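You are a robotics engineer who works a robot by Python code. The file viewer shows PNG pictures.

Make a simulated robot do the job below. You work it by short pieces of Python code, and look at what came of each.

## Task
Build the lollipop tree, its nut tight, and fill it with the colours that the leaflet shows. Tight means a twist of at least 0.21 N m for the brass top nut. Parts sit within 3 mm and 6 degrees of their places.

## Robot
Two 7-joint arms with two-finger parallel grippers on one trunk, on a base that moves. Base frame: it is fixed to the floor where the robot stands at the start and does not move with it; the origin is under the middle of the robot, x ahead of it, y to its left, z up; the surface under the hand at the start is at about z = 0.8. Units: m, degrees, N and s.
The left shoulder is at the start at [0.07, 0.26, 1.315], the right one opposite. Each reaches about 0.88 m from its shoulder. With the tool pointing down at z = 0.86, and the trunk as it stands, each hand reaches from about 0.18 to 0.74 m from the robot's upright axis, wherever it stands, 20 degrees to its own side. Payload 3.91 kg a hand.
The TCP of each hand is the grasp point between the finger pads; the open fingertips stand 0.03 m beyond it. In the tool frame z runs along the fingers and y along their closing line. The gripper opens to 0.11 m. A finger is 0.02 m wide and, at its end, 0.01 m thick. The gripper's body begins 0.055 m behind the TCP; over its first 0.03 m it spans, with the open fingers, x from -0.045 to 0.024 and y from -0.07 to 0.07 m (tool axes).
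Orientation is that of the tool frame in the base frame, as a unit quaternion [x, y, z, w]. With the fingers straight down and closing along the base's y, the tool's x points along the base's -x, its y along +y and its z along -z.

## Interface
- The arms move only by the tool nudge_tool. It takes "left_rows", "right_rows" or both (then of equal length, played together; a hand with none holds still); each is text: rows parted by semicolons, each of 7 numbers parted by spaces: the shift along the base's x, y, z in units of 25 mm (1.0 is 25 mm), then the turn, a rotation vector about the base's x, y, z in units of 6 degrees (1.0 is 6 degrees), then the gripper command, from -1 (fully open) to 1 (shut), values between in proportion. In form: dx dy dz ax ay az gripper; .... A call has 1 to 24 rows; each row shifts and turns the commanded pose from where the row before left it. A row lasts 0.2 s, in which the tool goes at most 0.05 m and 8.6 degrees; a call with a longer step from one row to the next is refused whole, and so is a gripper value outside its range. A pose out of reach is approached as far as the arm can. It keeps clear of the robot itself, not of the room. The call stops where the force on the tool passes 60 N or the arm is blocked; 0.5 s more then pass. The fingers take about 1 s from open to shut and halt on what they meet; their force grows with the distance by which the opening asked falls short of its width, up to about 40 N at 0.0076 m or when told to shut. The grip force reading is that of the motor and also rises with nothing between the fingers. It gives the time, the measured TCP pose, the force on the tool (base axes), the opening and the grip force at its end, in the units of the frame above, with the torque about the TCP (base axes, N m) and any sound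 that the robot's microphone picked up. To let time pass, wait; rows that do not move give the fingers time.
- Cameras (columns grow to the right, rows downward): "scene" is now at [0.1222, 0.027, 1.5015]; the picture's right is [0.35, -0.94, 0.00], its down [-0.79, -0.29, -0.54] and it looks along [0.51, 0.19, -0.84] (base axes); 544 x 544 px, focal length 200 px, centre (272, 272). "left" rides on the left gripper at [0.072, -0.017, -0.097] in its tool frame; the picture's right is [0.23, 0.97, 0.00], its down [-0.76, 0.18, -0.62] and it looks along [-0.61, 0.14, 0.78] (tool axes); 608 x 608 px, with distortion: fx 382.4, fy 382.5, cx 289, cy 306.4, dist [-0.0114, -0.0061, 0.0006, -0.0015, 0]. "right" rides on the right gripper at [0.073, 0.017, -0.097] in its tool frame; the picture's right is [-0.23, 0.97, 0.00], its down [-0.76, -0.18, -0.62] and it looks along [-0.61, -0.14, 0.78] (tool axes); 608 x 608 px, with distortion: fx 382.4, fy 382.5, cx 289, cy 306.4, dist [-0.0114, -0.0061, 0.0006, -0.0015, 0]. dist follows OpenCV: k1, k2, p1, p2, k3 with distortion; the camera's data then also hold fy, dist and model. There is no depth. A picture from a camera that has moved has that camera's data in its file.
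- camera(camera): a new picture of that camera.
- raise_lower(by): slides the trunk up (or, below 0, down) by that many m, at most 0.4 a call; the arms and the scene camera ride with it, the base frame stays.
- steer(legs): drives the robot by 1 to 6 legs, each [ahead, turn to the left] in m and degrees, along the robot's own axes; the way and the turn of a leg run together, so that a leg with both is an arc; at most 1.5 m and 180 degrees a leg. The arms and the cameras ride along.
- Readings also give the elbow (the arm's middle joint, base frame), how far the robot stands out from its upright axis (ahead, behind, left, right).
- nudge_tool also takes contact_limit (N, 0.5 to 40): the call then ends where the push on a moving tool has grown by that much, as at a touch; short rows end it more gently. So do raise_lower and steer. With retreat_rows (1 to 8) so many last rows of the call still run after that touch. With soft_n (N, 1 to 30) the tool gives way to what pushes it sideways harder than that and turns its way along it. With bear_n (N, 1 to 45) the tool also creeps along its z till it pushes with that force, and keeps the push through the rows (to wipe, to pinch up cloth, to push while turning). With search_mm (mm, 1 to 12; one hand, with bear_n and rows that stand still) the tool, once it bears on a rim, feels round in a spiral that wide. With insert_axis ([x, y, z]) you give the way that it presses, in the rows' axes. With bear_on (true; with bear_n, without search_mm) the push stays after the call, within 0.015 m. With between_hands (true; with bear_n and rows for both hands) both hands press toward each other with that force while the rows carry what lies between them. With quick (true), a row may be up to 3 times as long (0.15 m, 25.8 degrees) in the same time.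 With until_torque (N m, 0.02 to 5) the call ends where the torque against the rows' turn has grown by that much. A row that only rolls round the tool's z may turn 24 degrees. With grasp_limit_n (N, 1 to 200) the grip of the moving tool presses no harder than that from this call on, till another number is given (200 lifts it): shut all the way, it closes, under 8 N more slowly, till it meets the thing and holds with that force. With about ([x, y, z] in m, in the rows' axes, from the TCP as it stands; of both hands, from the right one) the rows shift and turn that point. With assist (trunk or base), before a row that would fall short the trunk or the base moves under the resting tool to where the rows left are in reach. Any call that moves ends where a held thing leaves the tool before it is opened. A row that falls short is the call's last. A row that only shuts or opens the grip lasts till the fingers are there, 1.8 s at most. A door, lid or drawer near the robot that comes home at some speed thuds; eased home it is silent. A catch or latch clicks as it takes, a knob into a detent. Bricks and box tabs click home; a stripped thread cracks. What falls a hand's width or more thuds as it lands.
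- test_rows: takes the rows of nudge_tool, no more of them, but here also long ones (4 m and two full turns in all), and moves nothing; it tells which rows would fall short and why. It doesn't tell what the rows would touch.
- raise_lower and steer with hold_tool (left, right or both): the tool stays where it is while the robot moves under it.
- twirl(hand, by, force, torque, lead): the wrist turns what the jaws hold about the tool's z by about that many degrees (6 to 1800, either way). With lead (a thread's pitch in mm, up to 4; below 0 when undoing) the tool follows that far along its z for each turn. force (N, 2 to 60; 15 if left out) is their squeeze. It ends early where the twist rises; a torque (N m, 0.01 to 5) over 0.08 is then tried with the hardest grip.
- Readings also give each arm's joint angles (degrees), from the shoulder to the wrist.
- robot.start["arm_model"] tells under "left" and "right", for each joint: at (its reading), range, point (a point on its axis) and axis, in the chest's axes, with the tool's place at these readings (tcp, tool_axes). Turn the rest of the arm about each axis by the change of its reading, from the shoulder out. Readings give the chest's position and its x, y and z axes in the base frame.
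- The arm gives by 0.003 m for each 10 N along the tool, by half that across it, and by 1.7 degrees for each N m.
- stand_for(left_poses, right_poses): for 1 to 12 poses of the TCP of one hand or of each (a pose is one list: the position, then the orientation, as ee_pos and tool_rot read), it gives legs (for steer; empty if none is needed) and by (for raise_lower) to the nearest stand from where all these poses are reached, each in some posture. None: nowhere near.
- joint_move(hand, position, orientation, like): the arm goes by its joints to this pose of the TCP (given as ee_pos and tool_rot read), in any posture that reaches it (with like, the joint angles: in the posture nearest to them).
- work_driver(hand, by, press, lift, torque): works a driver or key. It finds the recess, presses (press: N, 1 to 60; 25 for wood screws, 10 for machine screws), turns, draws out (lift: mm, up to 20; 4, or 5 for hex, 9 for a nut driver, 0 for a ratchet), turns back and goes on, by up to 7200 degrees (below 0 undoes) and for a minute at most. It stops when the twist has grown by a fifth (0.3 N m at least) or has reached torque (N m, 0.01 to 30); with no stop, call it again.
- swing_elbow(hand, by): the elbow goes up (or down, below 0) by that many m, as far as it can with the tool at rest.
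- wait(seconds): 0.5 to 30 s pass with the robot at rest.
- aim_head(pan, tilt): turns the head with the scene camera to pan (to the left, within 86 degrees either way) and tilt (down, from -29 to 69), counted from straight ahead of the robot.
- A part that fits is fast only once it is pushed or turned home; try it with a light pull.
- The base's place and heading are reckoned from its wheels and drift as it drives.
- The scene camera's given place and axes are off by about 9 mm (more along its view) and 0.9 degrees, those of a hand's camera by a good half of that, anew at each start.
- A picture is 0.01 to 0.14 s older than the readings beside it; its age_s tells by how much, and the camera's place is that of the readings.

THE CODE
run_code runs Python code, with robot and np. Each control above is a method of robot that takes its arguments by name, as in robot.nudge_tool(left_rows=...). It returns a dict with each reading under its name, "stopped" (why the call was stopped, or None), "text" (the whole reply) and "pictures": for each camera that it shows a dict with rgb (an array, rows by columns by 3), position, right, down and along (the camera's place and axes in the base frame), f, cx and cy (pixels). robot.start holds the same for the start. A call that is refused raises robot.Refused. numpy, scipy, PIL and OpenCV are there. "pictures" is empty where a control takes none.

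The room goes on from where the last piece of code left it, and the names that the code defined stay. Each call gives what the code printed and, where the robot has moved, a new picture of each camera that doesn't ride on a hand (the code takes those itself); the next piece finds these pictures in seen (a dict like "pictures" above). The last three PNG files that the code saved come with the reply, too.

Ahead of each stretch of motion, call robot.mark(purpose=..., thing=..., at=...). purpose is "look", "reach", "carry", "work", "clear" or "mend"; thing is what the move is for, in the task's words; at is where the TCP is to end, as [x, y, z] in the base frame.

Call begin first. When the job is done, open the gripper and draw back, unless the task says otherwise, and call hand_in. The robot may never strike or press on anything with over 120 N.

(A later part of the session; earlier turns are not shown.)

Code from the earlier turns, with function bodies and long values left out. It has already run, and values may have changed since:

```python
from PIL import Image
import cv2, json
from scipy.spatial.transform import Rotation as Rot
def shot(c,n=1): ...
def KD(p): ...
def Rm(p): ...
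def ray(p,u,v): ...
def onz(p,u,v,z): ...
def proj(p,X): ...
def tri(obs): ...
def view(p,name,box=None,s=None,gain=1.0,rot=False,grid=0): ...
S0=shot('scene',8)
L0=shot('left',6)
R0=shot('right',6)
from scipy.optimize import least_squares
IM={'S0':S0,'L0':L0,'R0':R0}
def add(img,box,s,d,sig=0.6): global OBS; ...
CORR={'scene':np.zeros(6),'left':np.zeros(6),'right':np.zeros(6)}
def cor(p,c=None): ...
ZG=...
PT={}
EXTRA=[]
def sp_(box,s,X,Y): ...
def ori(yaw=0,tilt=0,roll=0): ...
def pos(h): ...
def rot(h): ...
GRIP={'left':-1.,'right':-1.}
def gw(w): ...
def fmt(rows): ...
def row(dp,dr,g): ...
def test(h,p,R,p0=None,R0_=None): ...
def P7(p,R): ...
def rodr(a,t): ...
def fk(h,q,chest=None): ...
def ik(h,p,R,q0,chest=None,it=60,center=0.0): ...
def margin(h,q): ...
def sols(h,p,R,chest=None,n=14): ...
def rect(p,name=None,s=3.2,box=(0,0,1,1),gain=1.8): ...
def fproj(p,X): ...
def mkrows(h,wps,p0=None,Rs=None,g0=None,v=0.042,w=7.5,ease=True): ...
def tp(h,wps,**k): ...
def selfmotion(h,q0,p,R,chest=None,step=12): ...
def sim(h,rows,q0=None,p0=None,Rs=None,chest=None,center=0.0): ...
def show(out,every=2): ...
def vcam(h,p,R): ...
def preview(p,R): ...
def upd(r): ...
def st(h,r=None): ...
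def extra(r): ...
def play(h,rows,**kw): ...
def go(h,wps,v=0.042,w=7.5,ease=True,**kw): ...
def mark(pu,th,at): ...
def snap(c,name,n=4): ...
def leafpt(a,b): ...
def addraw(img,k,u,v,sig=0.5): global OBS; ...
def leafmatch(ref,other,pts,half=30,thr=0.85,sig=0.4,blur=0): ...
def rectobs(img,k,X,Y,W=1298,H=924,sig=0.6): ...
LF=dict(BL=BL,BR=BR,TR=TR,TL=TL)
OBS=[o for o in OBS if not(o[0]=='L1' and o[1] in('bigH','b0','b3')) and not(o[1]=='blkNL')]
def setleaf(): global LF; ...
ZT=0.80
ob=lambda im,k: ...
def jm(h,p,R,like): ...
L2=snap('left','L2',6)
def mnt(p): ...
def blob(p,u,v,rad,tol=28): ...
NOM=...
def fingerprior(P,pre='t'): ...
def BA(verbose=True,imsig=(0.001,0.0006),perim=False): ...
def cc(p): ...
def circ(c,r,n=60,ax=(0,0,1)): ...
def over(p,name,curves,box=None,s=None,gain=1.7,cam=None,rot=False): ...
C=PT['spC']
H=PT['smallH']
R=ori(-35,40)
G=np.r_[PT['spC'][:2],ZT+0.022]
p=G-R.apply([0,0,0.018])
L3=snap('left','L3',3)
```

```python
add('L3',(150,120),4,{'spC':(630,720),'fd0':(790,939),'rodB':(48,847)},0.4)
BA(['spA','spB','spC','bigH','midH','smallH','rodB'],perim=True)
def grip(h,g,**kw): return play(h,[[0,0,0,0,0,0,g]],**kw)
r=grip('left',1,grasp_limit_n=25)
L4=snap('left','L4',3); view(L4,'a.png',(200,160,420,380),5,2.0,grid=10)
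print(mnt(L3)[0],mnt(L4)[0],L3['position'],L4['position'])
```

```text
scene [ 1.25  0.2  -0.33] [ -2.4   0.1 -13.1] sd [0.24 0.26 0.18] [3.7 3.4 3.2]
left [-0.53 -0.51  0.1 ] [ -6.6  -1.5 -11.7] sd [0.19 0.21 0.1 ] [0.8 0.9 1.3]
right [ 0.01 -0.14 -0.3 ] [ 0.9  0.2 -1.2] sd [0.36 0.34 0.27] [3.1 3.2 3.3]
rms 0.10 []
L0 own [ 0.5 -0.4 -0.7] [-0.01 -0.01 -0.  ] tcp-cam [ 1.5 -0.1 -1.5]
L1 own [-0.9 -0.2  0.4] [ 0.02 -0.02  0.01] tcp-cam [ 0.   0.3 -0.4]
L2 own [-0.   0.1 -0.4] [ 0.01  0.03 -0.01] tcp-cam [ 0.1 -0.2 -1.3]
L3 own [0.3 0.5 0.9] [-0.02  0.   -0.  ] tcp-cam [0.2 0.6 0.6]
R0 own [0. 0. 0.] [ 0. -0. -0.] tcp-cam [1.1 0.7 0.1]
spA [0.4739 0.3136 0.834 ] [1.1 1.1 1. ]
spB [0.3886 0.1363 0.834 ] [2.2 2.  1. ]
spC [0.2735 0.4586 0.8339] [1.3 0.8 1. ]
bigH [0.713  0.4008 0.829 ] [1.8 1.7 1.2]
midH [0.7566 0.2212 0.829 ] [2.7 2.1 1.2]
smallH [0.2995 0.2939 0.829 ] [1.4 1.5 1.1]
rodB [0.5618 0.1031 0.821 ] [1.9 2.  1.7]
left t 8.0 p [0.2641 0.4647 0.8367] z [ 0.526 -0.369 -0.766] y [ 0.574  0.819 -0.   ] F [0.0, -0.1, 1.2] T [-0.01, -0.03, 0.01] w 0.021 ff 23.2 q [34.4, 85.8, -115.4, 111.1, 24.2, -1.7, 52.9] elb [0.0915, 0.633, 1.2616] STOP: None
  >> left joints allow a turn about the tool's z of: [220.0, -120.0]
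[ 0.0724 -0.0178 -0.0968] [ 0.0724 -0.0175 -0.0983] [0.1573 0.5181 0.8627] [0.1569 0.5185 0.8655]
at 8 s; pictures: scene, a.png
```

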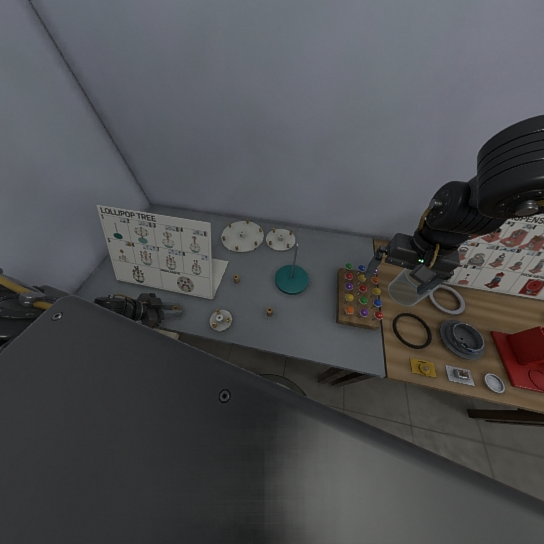

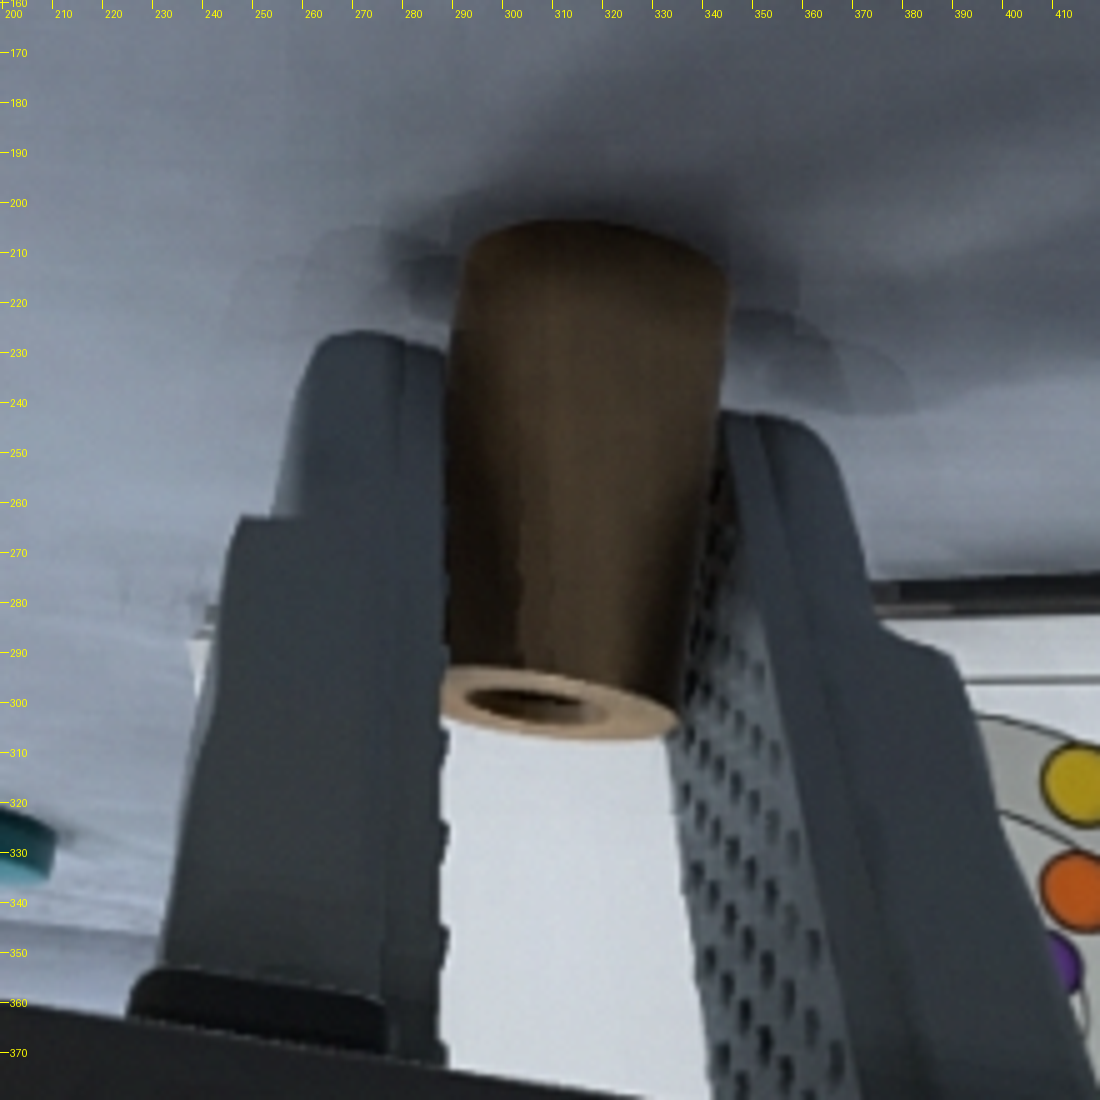

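```python
def blend(p,w=0.55):
    if 'raw' in p or 'tcp' not in p: return p
    p['raw']=(np.array(p['position']),Rm(p)); t,M=NOM[p['name']]
    p['position']=(1-w)*p['raw'][0]+w*(p['tcp']+p['R'].apply(t))
    Ra=Rot.from_matrix(p['raw'][1]); Rb=p['R']*Rot.from_matrix(M); Mx=(Rot.from_rotvec((Rb*Ra.inv()).as_rotvec()*w)*Ra).as_matrix(); p['right'],p['down'],p['along']=Mx.T
    return p
for k in ('L0','L1','L2','L3','L4','R0'): blend(IM[k])
def snap(c,name,n=4):
    p=shot(c,n); IM[name]=p
    if c!='scene': p['tcp']=pos(c); p['R']=rot(c); blend(p)
    return p
BA(['spC','rodB'],imsig=(0.0008,0.0005),perim=True)
Sc=cc(S0)
for z in np.arange(1.01,1.04,0.005): print(round(z,3),fproj(Sc,np.r_[PT['rodB'][:2],z]))
view(S0,'a.png',(280,232,312,285),20,1.5,grid=5)
setleaf.__globals__['PT']; 
def leafdist(P):
    P=np.atleast_2d(P); U=LF['TR']-LF['TL']; V=LF['BL']-LF['TL']; a=np.clip((P-LF['TL'])@U/(U@U),0,1); b=np.clip((P-LF['TL'])@V/(V@V),0,1)
    return np.linalg.norm(P-(LF['TL']+a[:,None]*U+b[:,None]*V),axis=1)
_f=[k for k in PT if k[0]=='f' and k!='foot']; setleaf()
def armpts(pts,p,R):
    seg=[pts[1],pts[3],pts[4],pts[5],pts[6],p-R.apply([0,0,0.07])]; A=np.vstack([np.linspace(a,b,8) for a,b in zip(seg[:-1],seg[1:])])
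    Hn=np.array([[x,y,z] for x in(-.045,.024) for y in (-.07,.07) for z in(-.055,-.11)]+[[.1,y,-.1] for y in(-.04,.04)]+[[0,0,.03]])
    return A,p+R.apply(Hn)
def show(out,every=2):
    for i,(q,e,pts,p,R) in enumerate(out):
        A,Hn=armpts(pts,p,R)
        if i%every==0 or i==len(out)-1: print(i+1,p.round(3),q.round(0),'elb',pts[3].round(2),'err %.3f'%e,'leaf: arm axis %.3f hand %.3f'%(leafdist(A).min(),leafdist(Hn).min()))
rod=PT['rodB'][:2]
Rt=ori(-50,40); off=Rt.apply([0,0,0.018])
w=[(pos('left')+[0,0,0.05],None),((0.36,0.27,1.03),ori(-42,40)),(np.r_[rod,1.025+0.022+0.02]-off,Rt),(np.r_[rod,0.82+0.022]-off,Rt)]
print(tp('left',w)); show(sim('left',mkrows('left',w)))
```

```text
scene [ 1.22  0.19 -0.34] [ -2.4  -0.4 -12.7] sd [0.24 0.25 0.18] [3.6 3.4 3. ]
left [-0.5 -0.5  0.1] [ -6.6  -1.4 -11.8] sd [0.18 0.2  0.09] [0.7 0.9 1.2]
right [ 0.04 -0.15 -0.32] [ 0.6 -0.1 -1. ] sd [0.36 0.34 0.27] [3.  3.2 3.2]
rms 0.10 []
L0 own [ 0.3 -0.3 -0.4] [-0.01 -0.01 -0.  ] tcp-cam [ 0.7 -0.  -0.7]
L1 own [-0.5 -0.1  0.2] [ 0.01 -0.01  0.  ] tcp-cam [ 0.   0.1 -0.2]
L2 own [ 0.1  0.2 -0.1] [-0.    0.03 -0.01] tcp-cam [ 0.  -0.1 -0.6]
L3 own [0.1 0.2 0.4] [-0.01 -0.    0.  ] tcp-cam [0.1 0.3 0.3]
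R0 own [-0.  0.  0.] [ 0. -0. -0.] tcp-cam [0.5 0.3 0.1]
spC [0.2735 0.4588 0.8335] [1.2 0.7 0.9]
rodB [0.5623 0.1033 0.8204] [1.8 1.9 1.6]
1.01 [[296.8687 245.5981]]
1.015 [[297.0339 244.5855]]
1.02 [[297.2012 243.56  ]]
1.025 [[297.3706 242.5216]]
1.03 [[297.5421 241.4699]]
1.035 [[297.7158 240.4047]]
1.04 [[297.8918 239.3257]]
{'BL': array([0.3004, 0.7803, 0.8037]), 'BR': array([0.3623, 0.3645, 0.8049]), 'TR': array([0.5098, 0.3847, 1.0659]), 'TL': array([0.4471, 0.799 , 1.063 ])} 0.0005492846568811458
(20, 'left hand would fall short: row 7, 8 (row 7: joint 4 at its end (1 is at the shoulder); short by 0.021 m and 1.0 degrees; another posture of the arm reaches the last pose; with assist the robot looks for a place from which the rows are in reach)')
1 [0.264 0.465 0.858] [  36.   89. -114.  115.   21.   -2.   52.] elb [0.08 0.64 1.28] err 0.000 leaf: arm axis 0.153 hand 0.075
3 [0.284 0.424 0.916] [  41.   94. -108.  127.    9.  -10.   53.] elb [0.06 0.64 1.31] err 0.000 leaf: arm axis 0.169 hand 0.092
5 [0.315 0.362 0.962] [  47.   92. -100.  138.   -4.  -22.   62.] elb [0.08 0.64 1.3 ] err 0.000 leaf: arm axis 0.173 hand 0.097
7 [0.345 0.3   1.008] [ 104.   80. -146.  143.  -12.  -30.   77.] elb [0.16 0.63 1.31] err 0.011 leaf: arm axis 0.178 hand 0.114
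9 [0.393 0.243 1.039] [ 110.   60. -146.  143.  -13.  -34.   96.] elb [0.27 0.58 1.36] err 0.007 leaf: arm axis 0.179 hand 0.106
11 [0.457 0.192 1.055] [ 113.   44. -142.  136.  -15.  -30.  109.] elb [0.34 0.51 1.4 ] err 0.000 leaf: arm axis 0.186 hand 0.114
13 [0.52  0.14  1.072] [ 114.   33. -138.  124.  -16.  -21.  116.] elb [0.38 0.45 1.43] err 0.000 leaf: arm axis 0.215 hand 0.125
15 [0.555 0.112 1.043] [ 108.   28. -136.  114.  -14.  -18.  114.] elb [0.4  0.42 1.4 ] err 0.000 leaf: arm axis 0.219 hand 0.138
17 [0.555 0.112 0.96 ] [  97.   26. -138.  107.   -6.  -21.  106.] elb [0.42 0.41 1.33] err 0.000 leaf: arm axis 0.169 hand 0.137
19 [0.555 0.112 0.877] [  85.   24. -140.   97.    1.  -21.  100.] elb [0.42 0.39 1.26] err 0.000 leaf: arm axis 0.124 hand 0.149
20 [0.555 0.112 0.856] [  83.   23. -140.   94.    3.  -20.   99.] elb [0.42 0.39 1.25] err 0.000 leaf: arm axis 0.116 hand 0.153
at 8 s; pictures: scene, a.png
```

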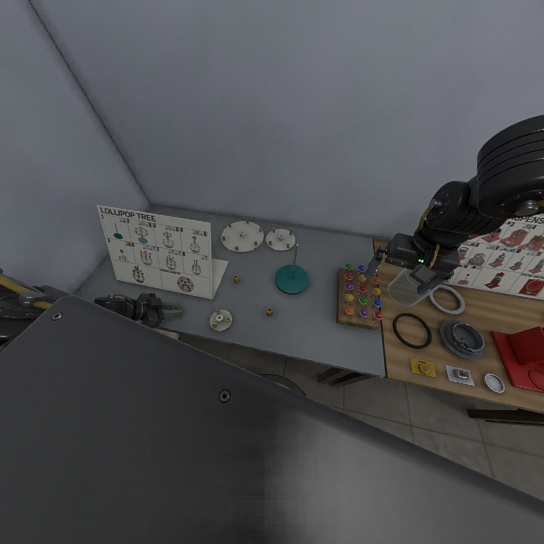

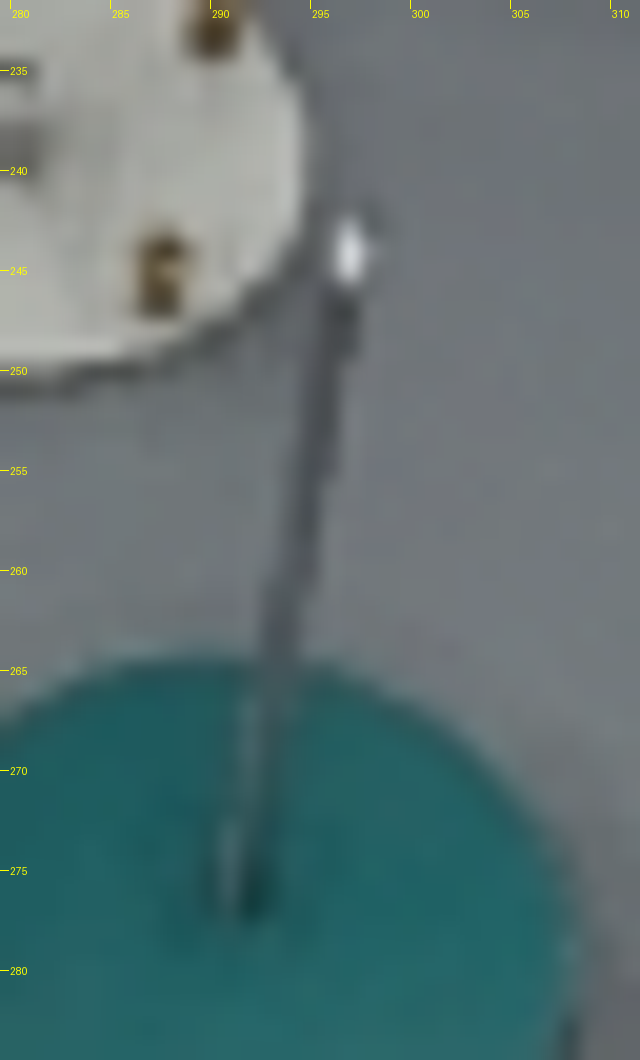

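```python
w1=[(pos('left')+[0.003,-0.005,0.04],None),((0.31,0.37,0.91),ori(-38,40)),((0.42,0.24,0.98),ori(-45,40))]
w2=[((0.50,0.165,1.065),ori(-48,40)),(np.r_[rod,1.023+0.022+0.02]-off,Rt)]
t=tp('left',w1+w2); print(t); show(sim('left',mkrows('left',w1+w2)),3)
if 'every row' in t[1]:
    mark('carry','spacer',np.r_[rod,0.842]-off)
    go('left',w1); L5=snap('left','L5',4)
    go('left',w2); L6=snap('left','L6',4); S1=snap('scene','S1',8)
    view(L5,'a.png',(0,0,608,400),2,1.7,grid=20); view(L6,'b.png',(200,0,420,330),4,1.7,grid=10); view(S1,'c.png',(260,205,320,265),16,1.6,grid=5)
```

```text
(14, 'every row is in reach')
1 [0.266 0.462 0.857] [  36.   89. -114.  115.   21.   -3.   52.] elb [0.08 0.64 1.28] err 0.000 leaf: arm axis 0.152 hand 0.074
4 [0.311 0.369 0.911] [  44.   87. -107.  131.    7.  -20.   55.] elb [0.1  0.64 1.27] err 0.000 leaf: arm axis 0.150 hand 0.074
7 [0.386 0.28  0.958] [ 59.  74. -98. 135. -20. -32.  76.] elb [0.18 0.61 1.24] err 0.000 leaf: arm axis 0.128 hand 0.062
10 [0.46  0.203 1.022] [ 77.  57. -95. 132. -42. -30. 101.] elb [0.3  0.56 1.26] err 0.000 leaf: arm axis 0.165 hand 0.095
13 [0.54  0.126 1.075] [ 87.  41. -92. 118. -50. -21. 109.] elb [0.37 0.49 1.3 ] err 0.000 leaf: arm axis 0.224 hand 0.131
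14 [0.555 0.112 1.079] [ 87.  38. -92. 115. -50. -19. 108.] elb [0.38 0.47 1.3 ] err 0.000 leaf: arm axis 0.237 hand 0.142
left t 10.2 p [0.4185 0.2417 0.9804] z [ 0.46  -0.457 -0.762] y [ 0.704  0.71  -0.001] F [-0.1, -1.1, -0.8] T [-0.01, -0.01, -0.01] w 0.021 ff 22.9 q [66.1, 65.8, -96.1, 134.3, -30.0, -32.9, 87.2] elb [0.236, 0.5941, 1.2381] STOP: None
  >> left joints allow a turn about the tool's z of: [260.0, -80.0]
left t 12.2 p [0.5559 0.1116 1.0782] z [ 0.411 -0.49  -0.769] y [ 0.765  0.644 -0.001] F [0.0, -0.4, 0.2] T [0.0, -0.01, 0.0] w 0.0208 ff 22.9 q [86.2, 37.9, -91.1, 114.0, -50.6, -19.5, 108.1] elb [0.3862, 0.4693, 1.2981] STOP: None
  >> left joints allow a turn about the tool's z of: [290.0, -60.0]
at 12 s; pictures: scene, a.png, b.png, c.png
```

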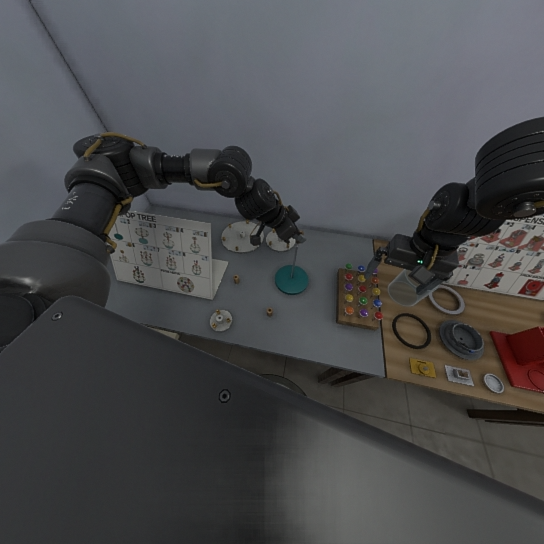

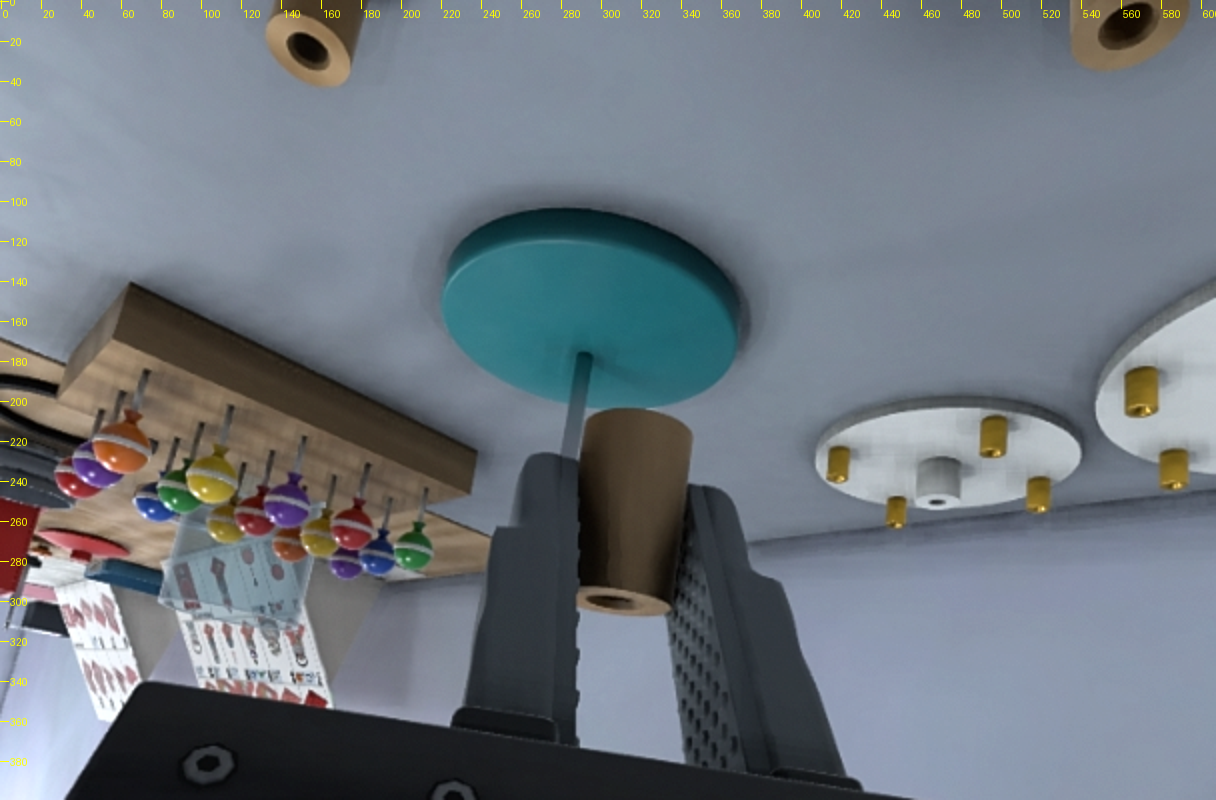

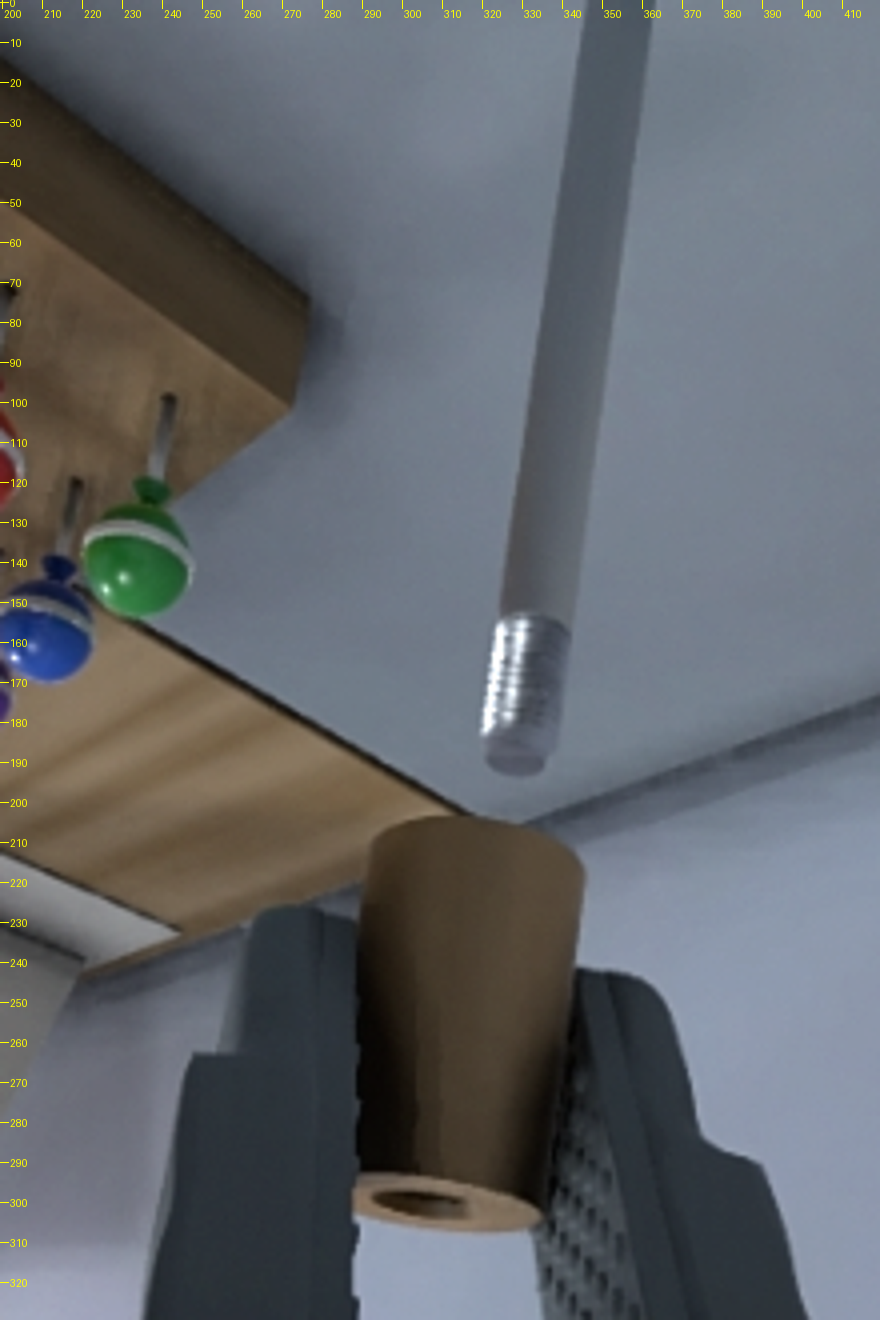

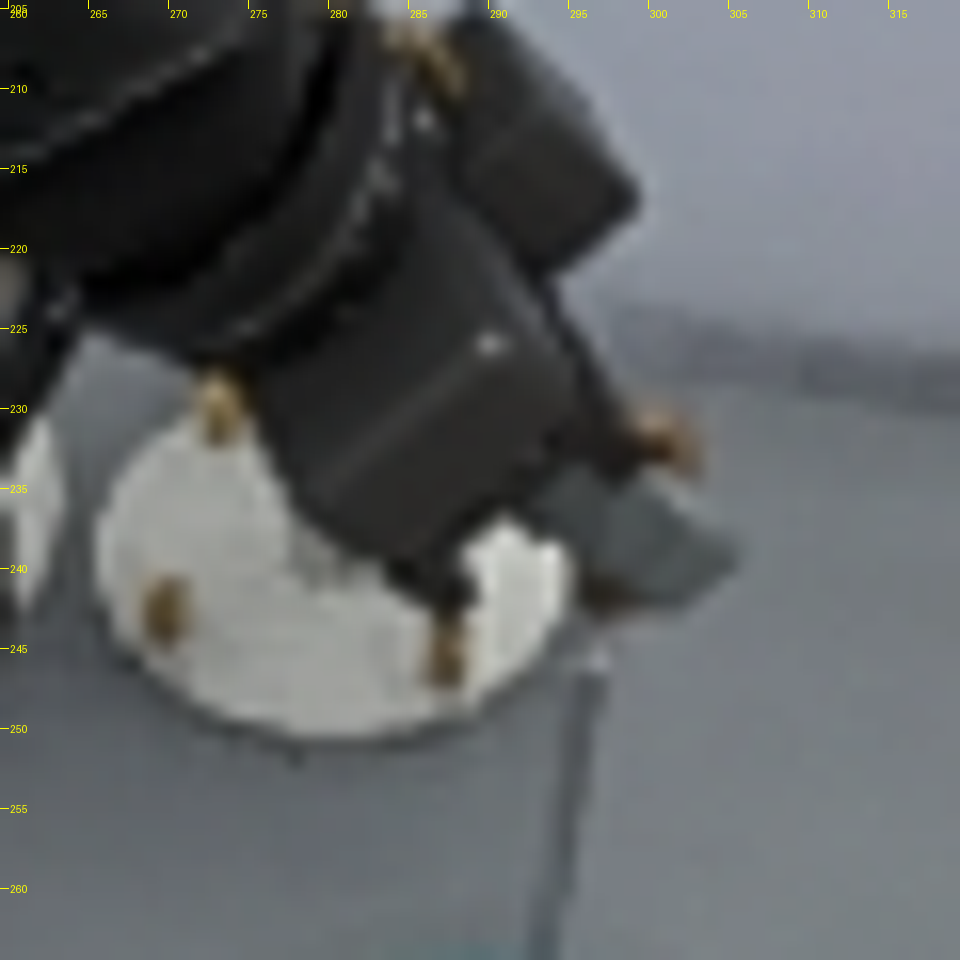

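```python
view(L5,'a.png',(20,0,320,300),4,1.7,grid=10); view(L5,'b.png',(380,0,608,280),5,1.7,grid=10); view(L6,'c.png',(0,0,608,400),2,1.7,grid=20)
```

```text
at 12 s; pictures: a.png, b.png, c.png
```

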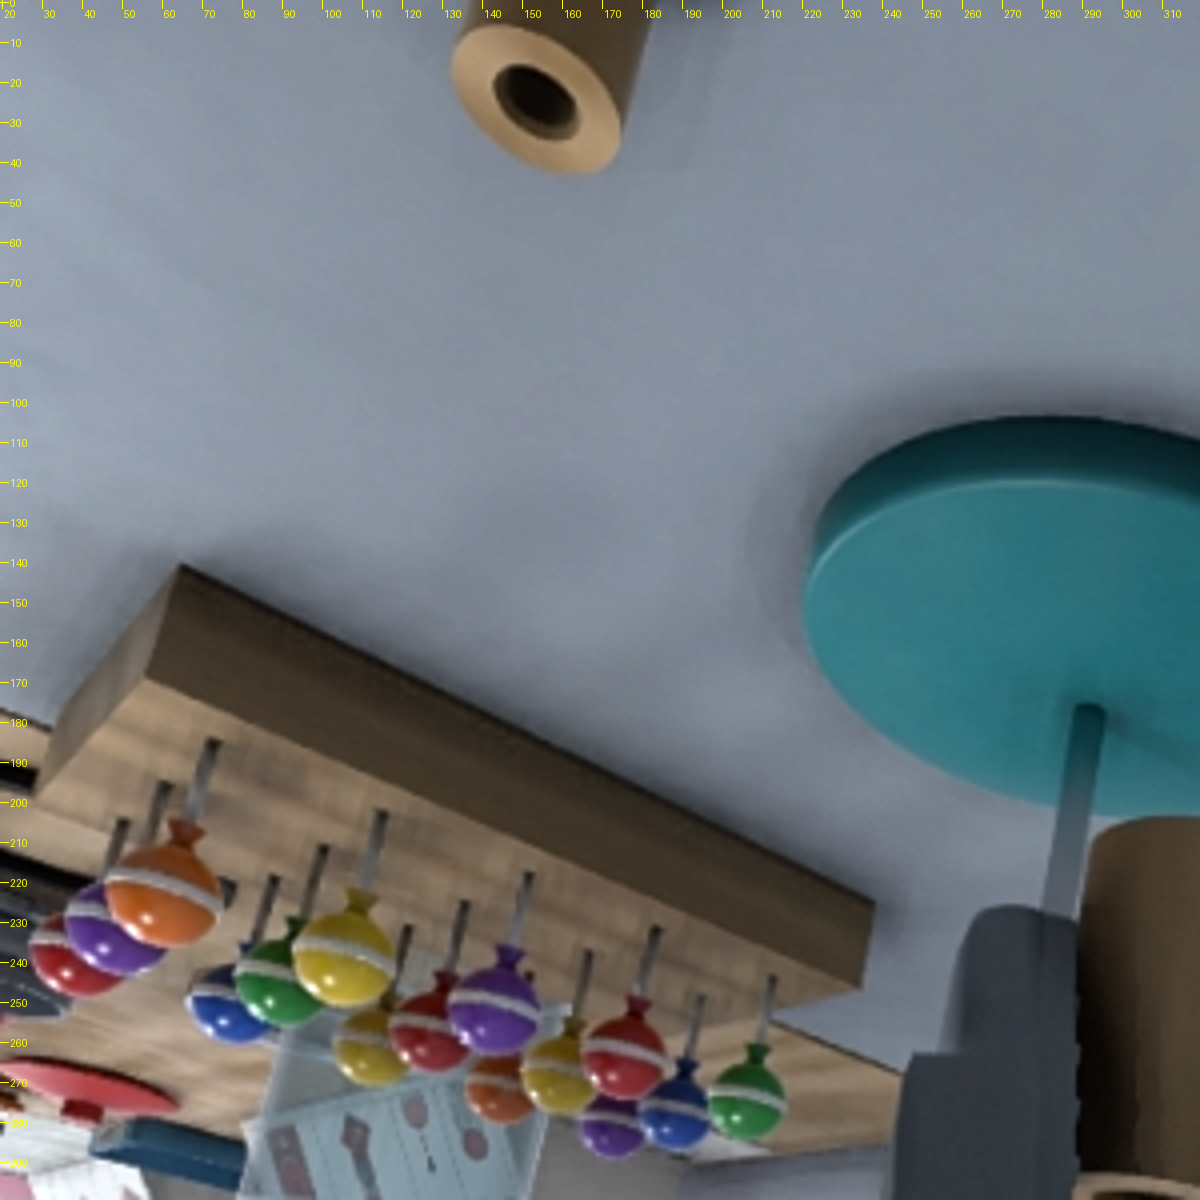

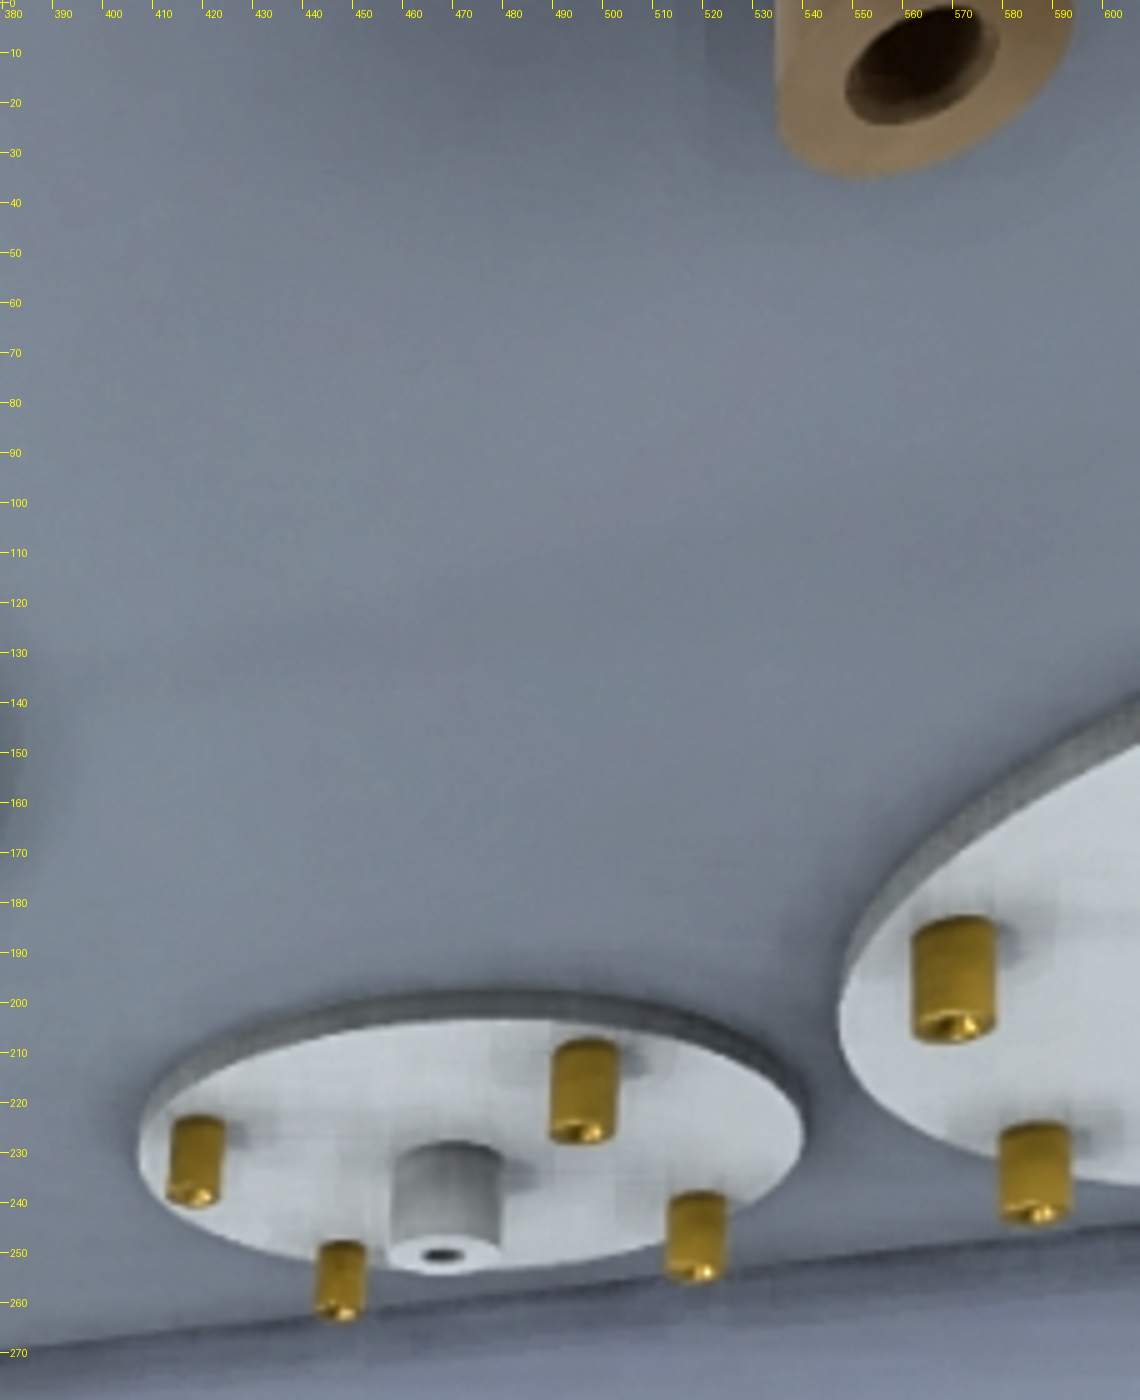

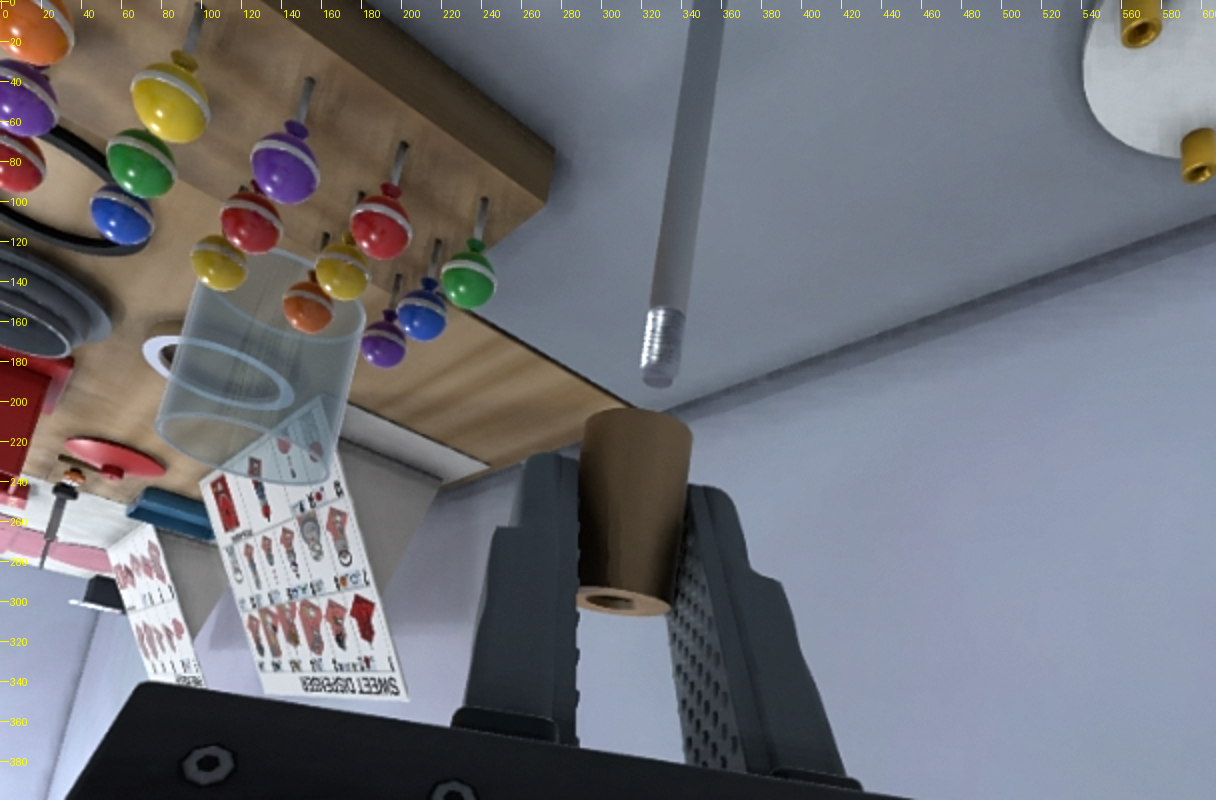

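```python
add('L5',(20,0),4,{'spB':(537,102),'rodB':(1089,713),'blkFL':(862,988),'blkNL':(146,678),'blkNLb':(181,565),'blkFLb':(876,903)},0.4)
add('L5',(20,0),4,{'l00':(163,893),'l10':(343,956),'l20':(495,1008),'l30':(624,1056),'l40':(747,1101),'l41':(675,1112)},0.6)
add('L5',(380,0),5,{'spA':(922,65),'midH':(443,1255),'m0':(189,1196),'m1':(339,1312),'m2':(696,1272),'m3':(576,1132),'b1':(953,1026),'b2':(1035,1214)},0.4)
add('L6',(0,0),2,{'l10':(170,102),'l11':(140,163),'l12':(121,215),'l20':(285,170),'l21':(251,223),'l22':(219,262),'l30':(381,227),'l31':(342,272),'l32':(308,307),'l40':(468,280),'l41':(422,316),'l42':(383,344),'m0':(1140,32),'m1':(1197,169)},0.7)
add('L6',(200,0),4,{'rodT':(515,762),'blkFL':(291,407),'blkFLb':(311,296)},0.4)
add('R0',(190,50),3,{'blkNL':(458,77),'blkNLb':(449,64)},0.8)
add('S0',(280,232),20,{'rodT':(351,224)},0.5)
PT['rodT']=np.r_[rod,1.023]; ZG.append(['blkNLb','blkFLb'])
def rodprior(P): return (P['rodT'][:2]-P['rodB'][:2])/0.0004
EXTRA[:]=[fingerprior,rodprior]
BA(['spA','spB','spC','bigH','midH','smallH','rodB','rodT','l00','l40','b0','blkNL','blkNLb'],imsig=(0.0008,0.0005),perim=True)
def incam(p,X):   # world point -> tool frame, through the fitted camera
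    c=cc(p); t=cor(IM['TL' if p['name']=='left' else 'TR']); return t['position']+Rm(t)@(Rm(c).T@(np.array(X)-c['position']))
def toolpose(p):
    c=cc(p); t=cor(IM['TL' if p['name']=='left' else 'TR']); M=Rm(c)@Rm(t).T; return c['position']-M@t['position'],Rot.from_matrix(M)
print('spacer top in tool',incam(L3,PT['spC']))
tt=cor(IM['TL']); sT=incam(L3,PT['spC']); sT[1]=0
up=toolpose(L3)[1].inv().apply([0,0,1])
over(L6,'a.png',[circ(sT,.011,ax=up),circ(sT-0.0345*up,.011,ax=up),incam(L6,PT['rodT'])],(260,150,380,330),7,cam=tt)
pp,RR=toolpose(L6); print(pp,pos('left'),'bottom',pp+RR.apply(sT-0.0345*up),'rodT',PT['rodT'])
```

```text
scene [ 1.26  0.11 -0.63] [ -1.1  -1.8 -13.5] sd [0.16 0.19 0.1 ] [2.9 2.2 1.7]
left [-0.61 -0.31 -0.  ] [ -7.2  -1.9 -11.6] sd [0.09 0.1  0.06] [0.5 0.7 0.8]
right [-0.11  0.01 -0.39] [ 1.   1.9 -1.6] sd [0.26 0.22 0.14] [2.  2.2 1.7]
rms 0.19 []
L0 own [ 0.4  0.1 -0.1] [-0.02  0.01 -0.01] tcp-cam [ 0.7 -0.  -0.7]
L1 own [-0.8 -0.2  0.4] [ 0.   -0.05  0.01] tcp-cam [ 0.   0.1 -0.2]
L2 own [ 0.2  0.1 -0. ] [-0.01  0.03 -0.01] tcp-cam [ 0.  -0.1 -0.6]
L3 own [0.3 0.2 0.6] [-0.02  0.01 -0.  ] tcp-cam [0.1 0.3 0.3]
L5 own [-0.  -0.1 -1. ] [ 0.06 -0.01 -0.01] tcp-cam [-0.8 -0.1  0.2]
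L6 own [-0.3 -0.1 -0. ] [-0.01  0.02  0.01] tcp-cam [-0.6  0.4 -0.7]
R0 own [0. 0. 0.] [-0.  0. -0.] tcp-cam [0.5 0.3 0.1]
spA [0.4749 0.3145 0.8339] [0.8 0.6 0.9]
spB [0.3914 0.135  0.8339] [0.7 1.  0.9]
spC [0.2736 0.4587 0.8337] [1.  0.7 0.8]
bigH [0.7139 0.4026 0.8289] [1.4 1.1 1. ]
midH [0.7588 0.2228 0.8289] [2. 1. 1.]
smallH [0.3007 0.2938 0.8289] [1.1 1.3 0.9]
rodB [0.564  0.1047 0.8215] [0.9 0.9 1. ]
rodT [0.5641 0.1049 1.0304] [0.9 0.9 0.9]
l00 [ 0.4705 -0.1262  0.8791] [0.9 1.2 1.1]
l40 [ 0.6545 -0.0944  0.8791] [1.1 1.2 1.1]
b0 [0.6246 0.3876 0.8241] [1.1 1.  1.1]
blkNL [ 0.4463 -0.1077  0.8328] [0.9 1.3 1.1]
blkNLb [ 0.4463 -0.1071  0.8006] [0.9 1.3 1.2]
spacer top in tool [-0.007   0.0004  0.0091]
[0.5561 0.111  1.0788] [0.5559 0.1116 1.0782] bottom [0.5631 0.1028 1.0418] rodT [0.5641 0.1049 1.0304]
at 12 s; pictures: a.png
```

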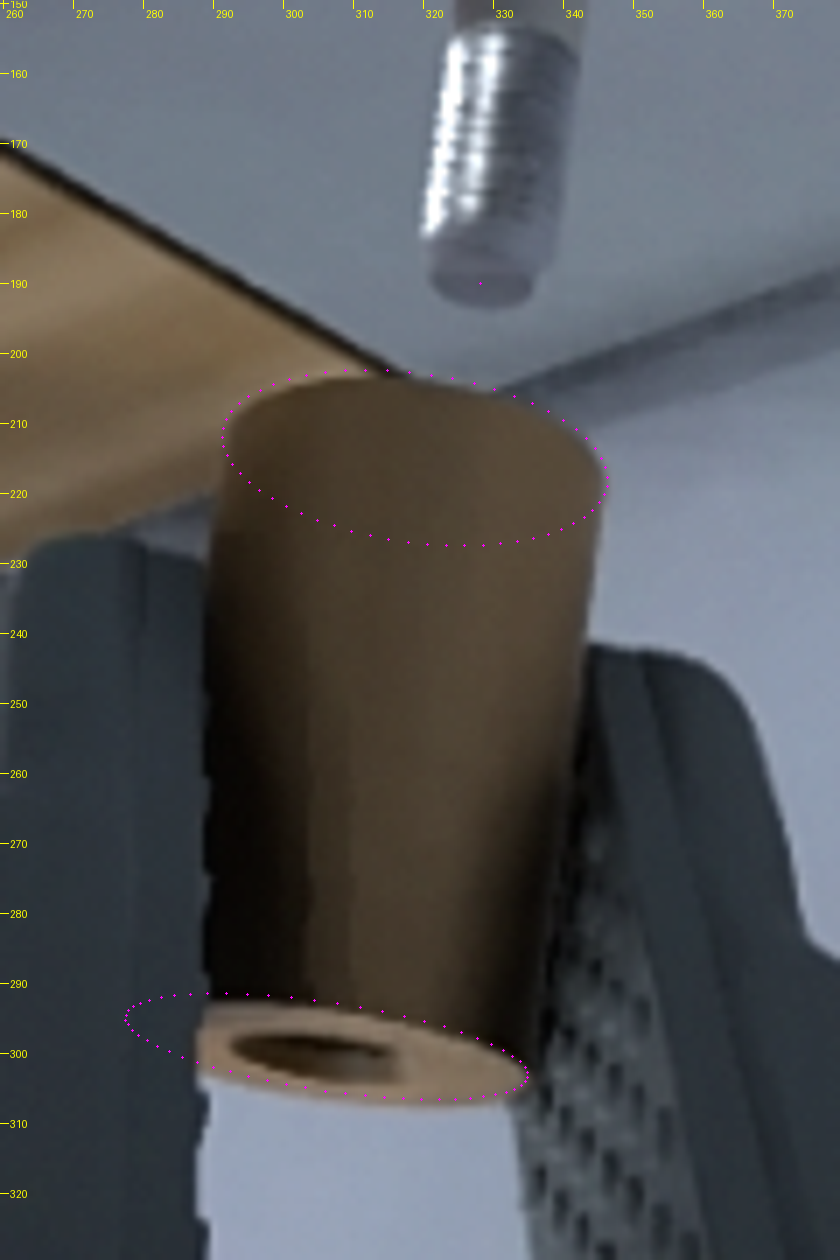

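```python
d=PT['rodT']-(pp+RR.apply(sT-0.0345*up)); print(d)
def rel(h,ds,g=None,**kw):
    return play(h,[row(d,np.zeros(3),GRIP[h] if g is None else g) for d in ds],**kw)
mark('carry','spacer',pos('left')+[d[0],d[1],0.8215-1.0418])
r=rel('left',[(d[0],d[1],-0.004),(0,0,-0.01),(0,0,-0.016),(0,0,-0.02)],contact_limit=4)
L7=snap('left','L7',2); view(L7,'a.png',(230,100,400,380),4,1.7,grid=10)
```

```text
[ 0.001   0.0022 -0.0114]
left t 13.6 p [0.558  0.1126 1.0657] z [ 0.411 -0.49  -0.769] y [ 0.765  0.644 -0.001] F [-0.7, -0.2, 0.9] T [-0.01, -0.01, 0.03] w 0.0208 ff 23.2 q [84.4, 38.3, -91.1, 113.4, -49.4, -20.2, 106.0] elb [0.3859, 0.4708, 1.2875] STOP: stopped in row 3 (left hand): the force on the tool changed by as much as was asked; the commanded pose now lies on the row's line, as far along as the tool got
  >> left joints allow a turn about the tool's z of: [290.0, -70.0] | stopped in row 3 (left hand): the force on the tool changed by as much as was asked; the commanded pose now lies on the row's line, as far along as the tool got
at 14 s; pictures: scene, a.png
```

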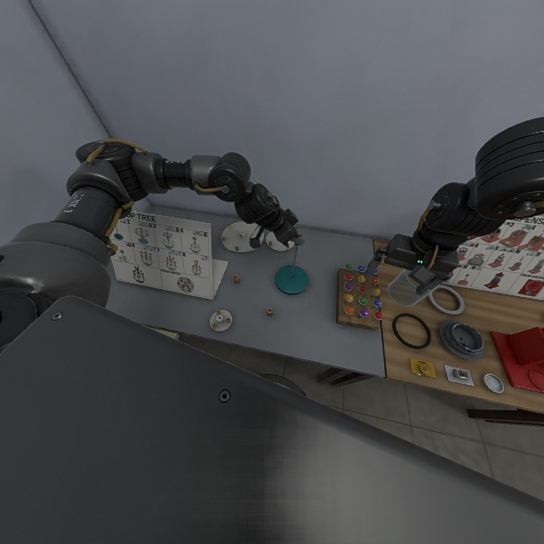

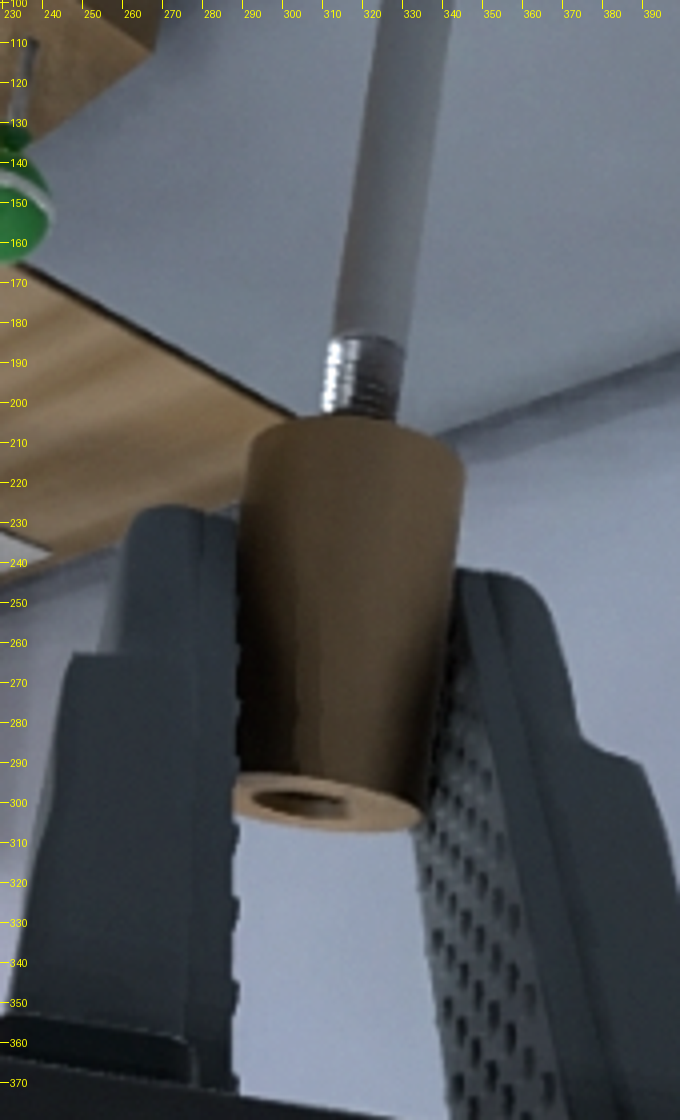

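```python
p_before=pos('left')
mark('work','spacer',pos('left')-[0,0,0.06])
r=rel('left',[(0,0,0)]*2,bear_n=6,search_mm=3,insert_axis=[0,0,-1])
print(pos('left')-p_before)
L8=snap('left','L8',2); view(L8,'a.png',(230,100,400,380),4,1.7,grid=10)
```

```text
left t 25.8 p [0.5579 0.1133 0.9862] z [ 0.411 -0.49  -0.769] y [ 0.765  0.644 -0.001] F [-2.4, 0.5, 0.1] T [0.03, 0.01, -0.03] w 0.0208 ff 22.5 q [74.0, 37.7, -92.7, 107.9, -40.4, -24.2, 94.5] elb [0.3749, 0.466, 1.2281] STOP: None
  >> left joints allow a turn about the tool's z of: [280.0, -80.0]
[-0.0001  0.0007 -0.0795]
at 26 s; pictures: scene, a.png
```

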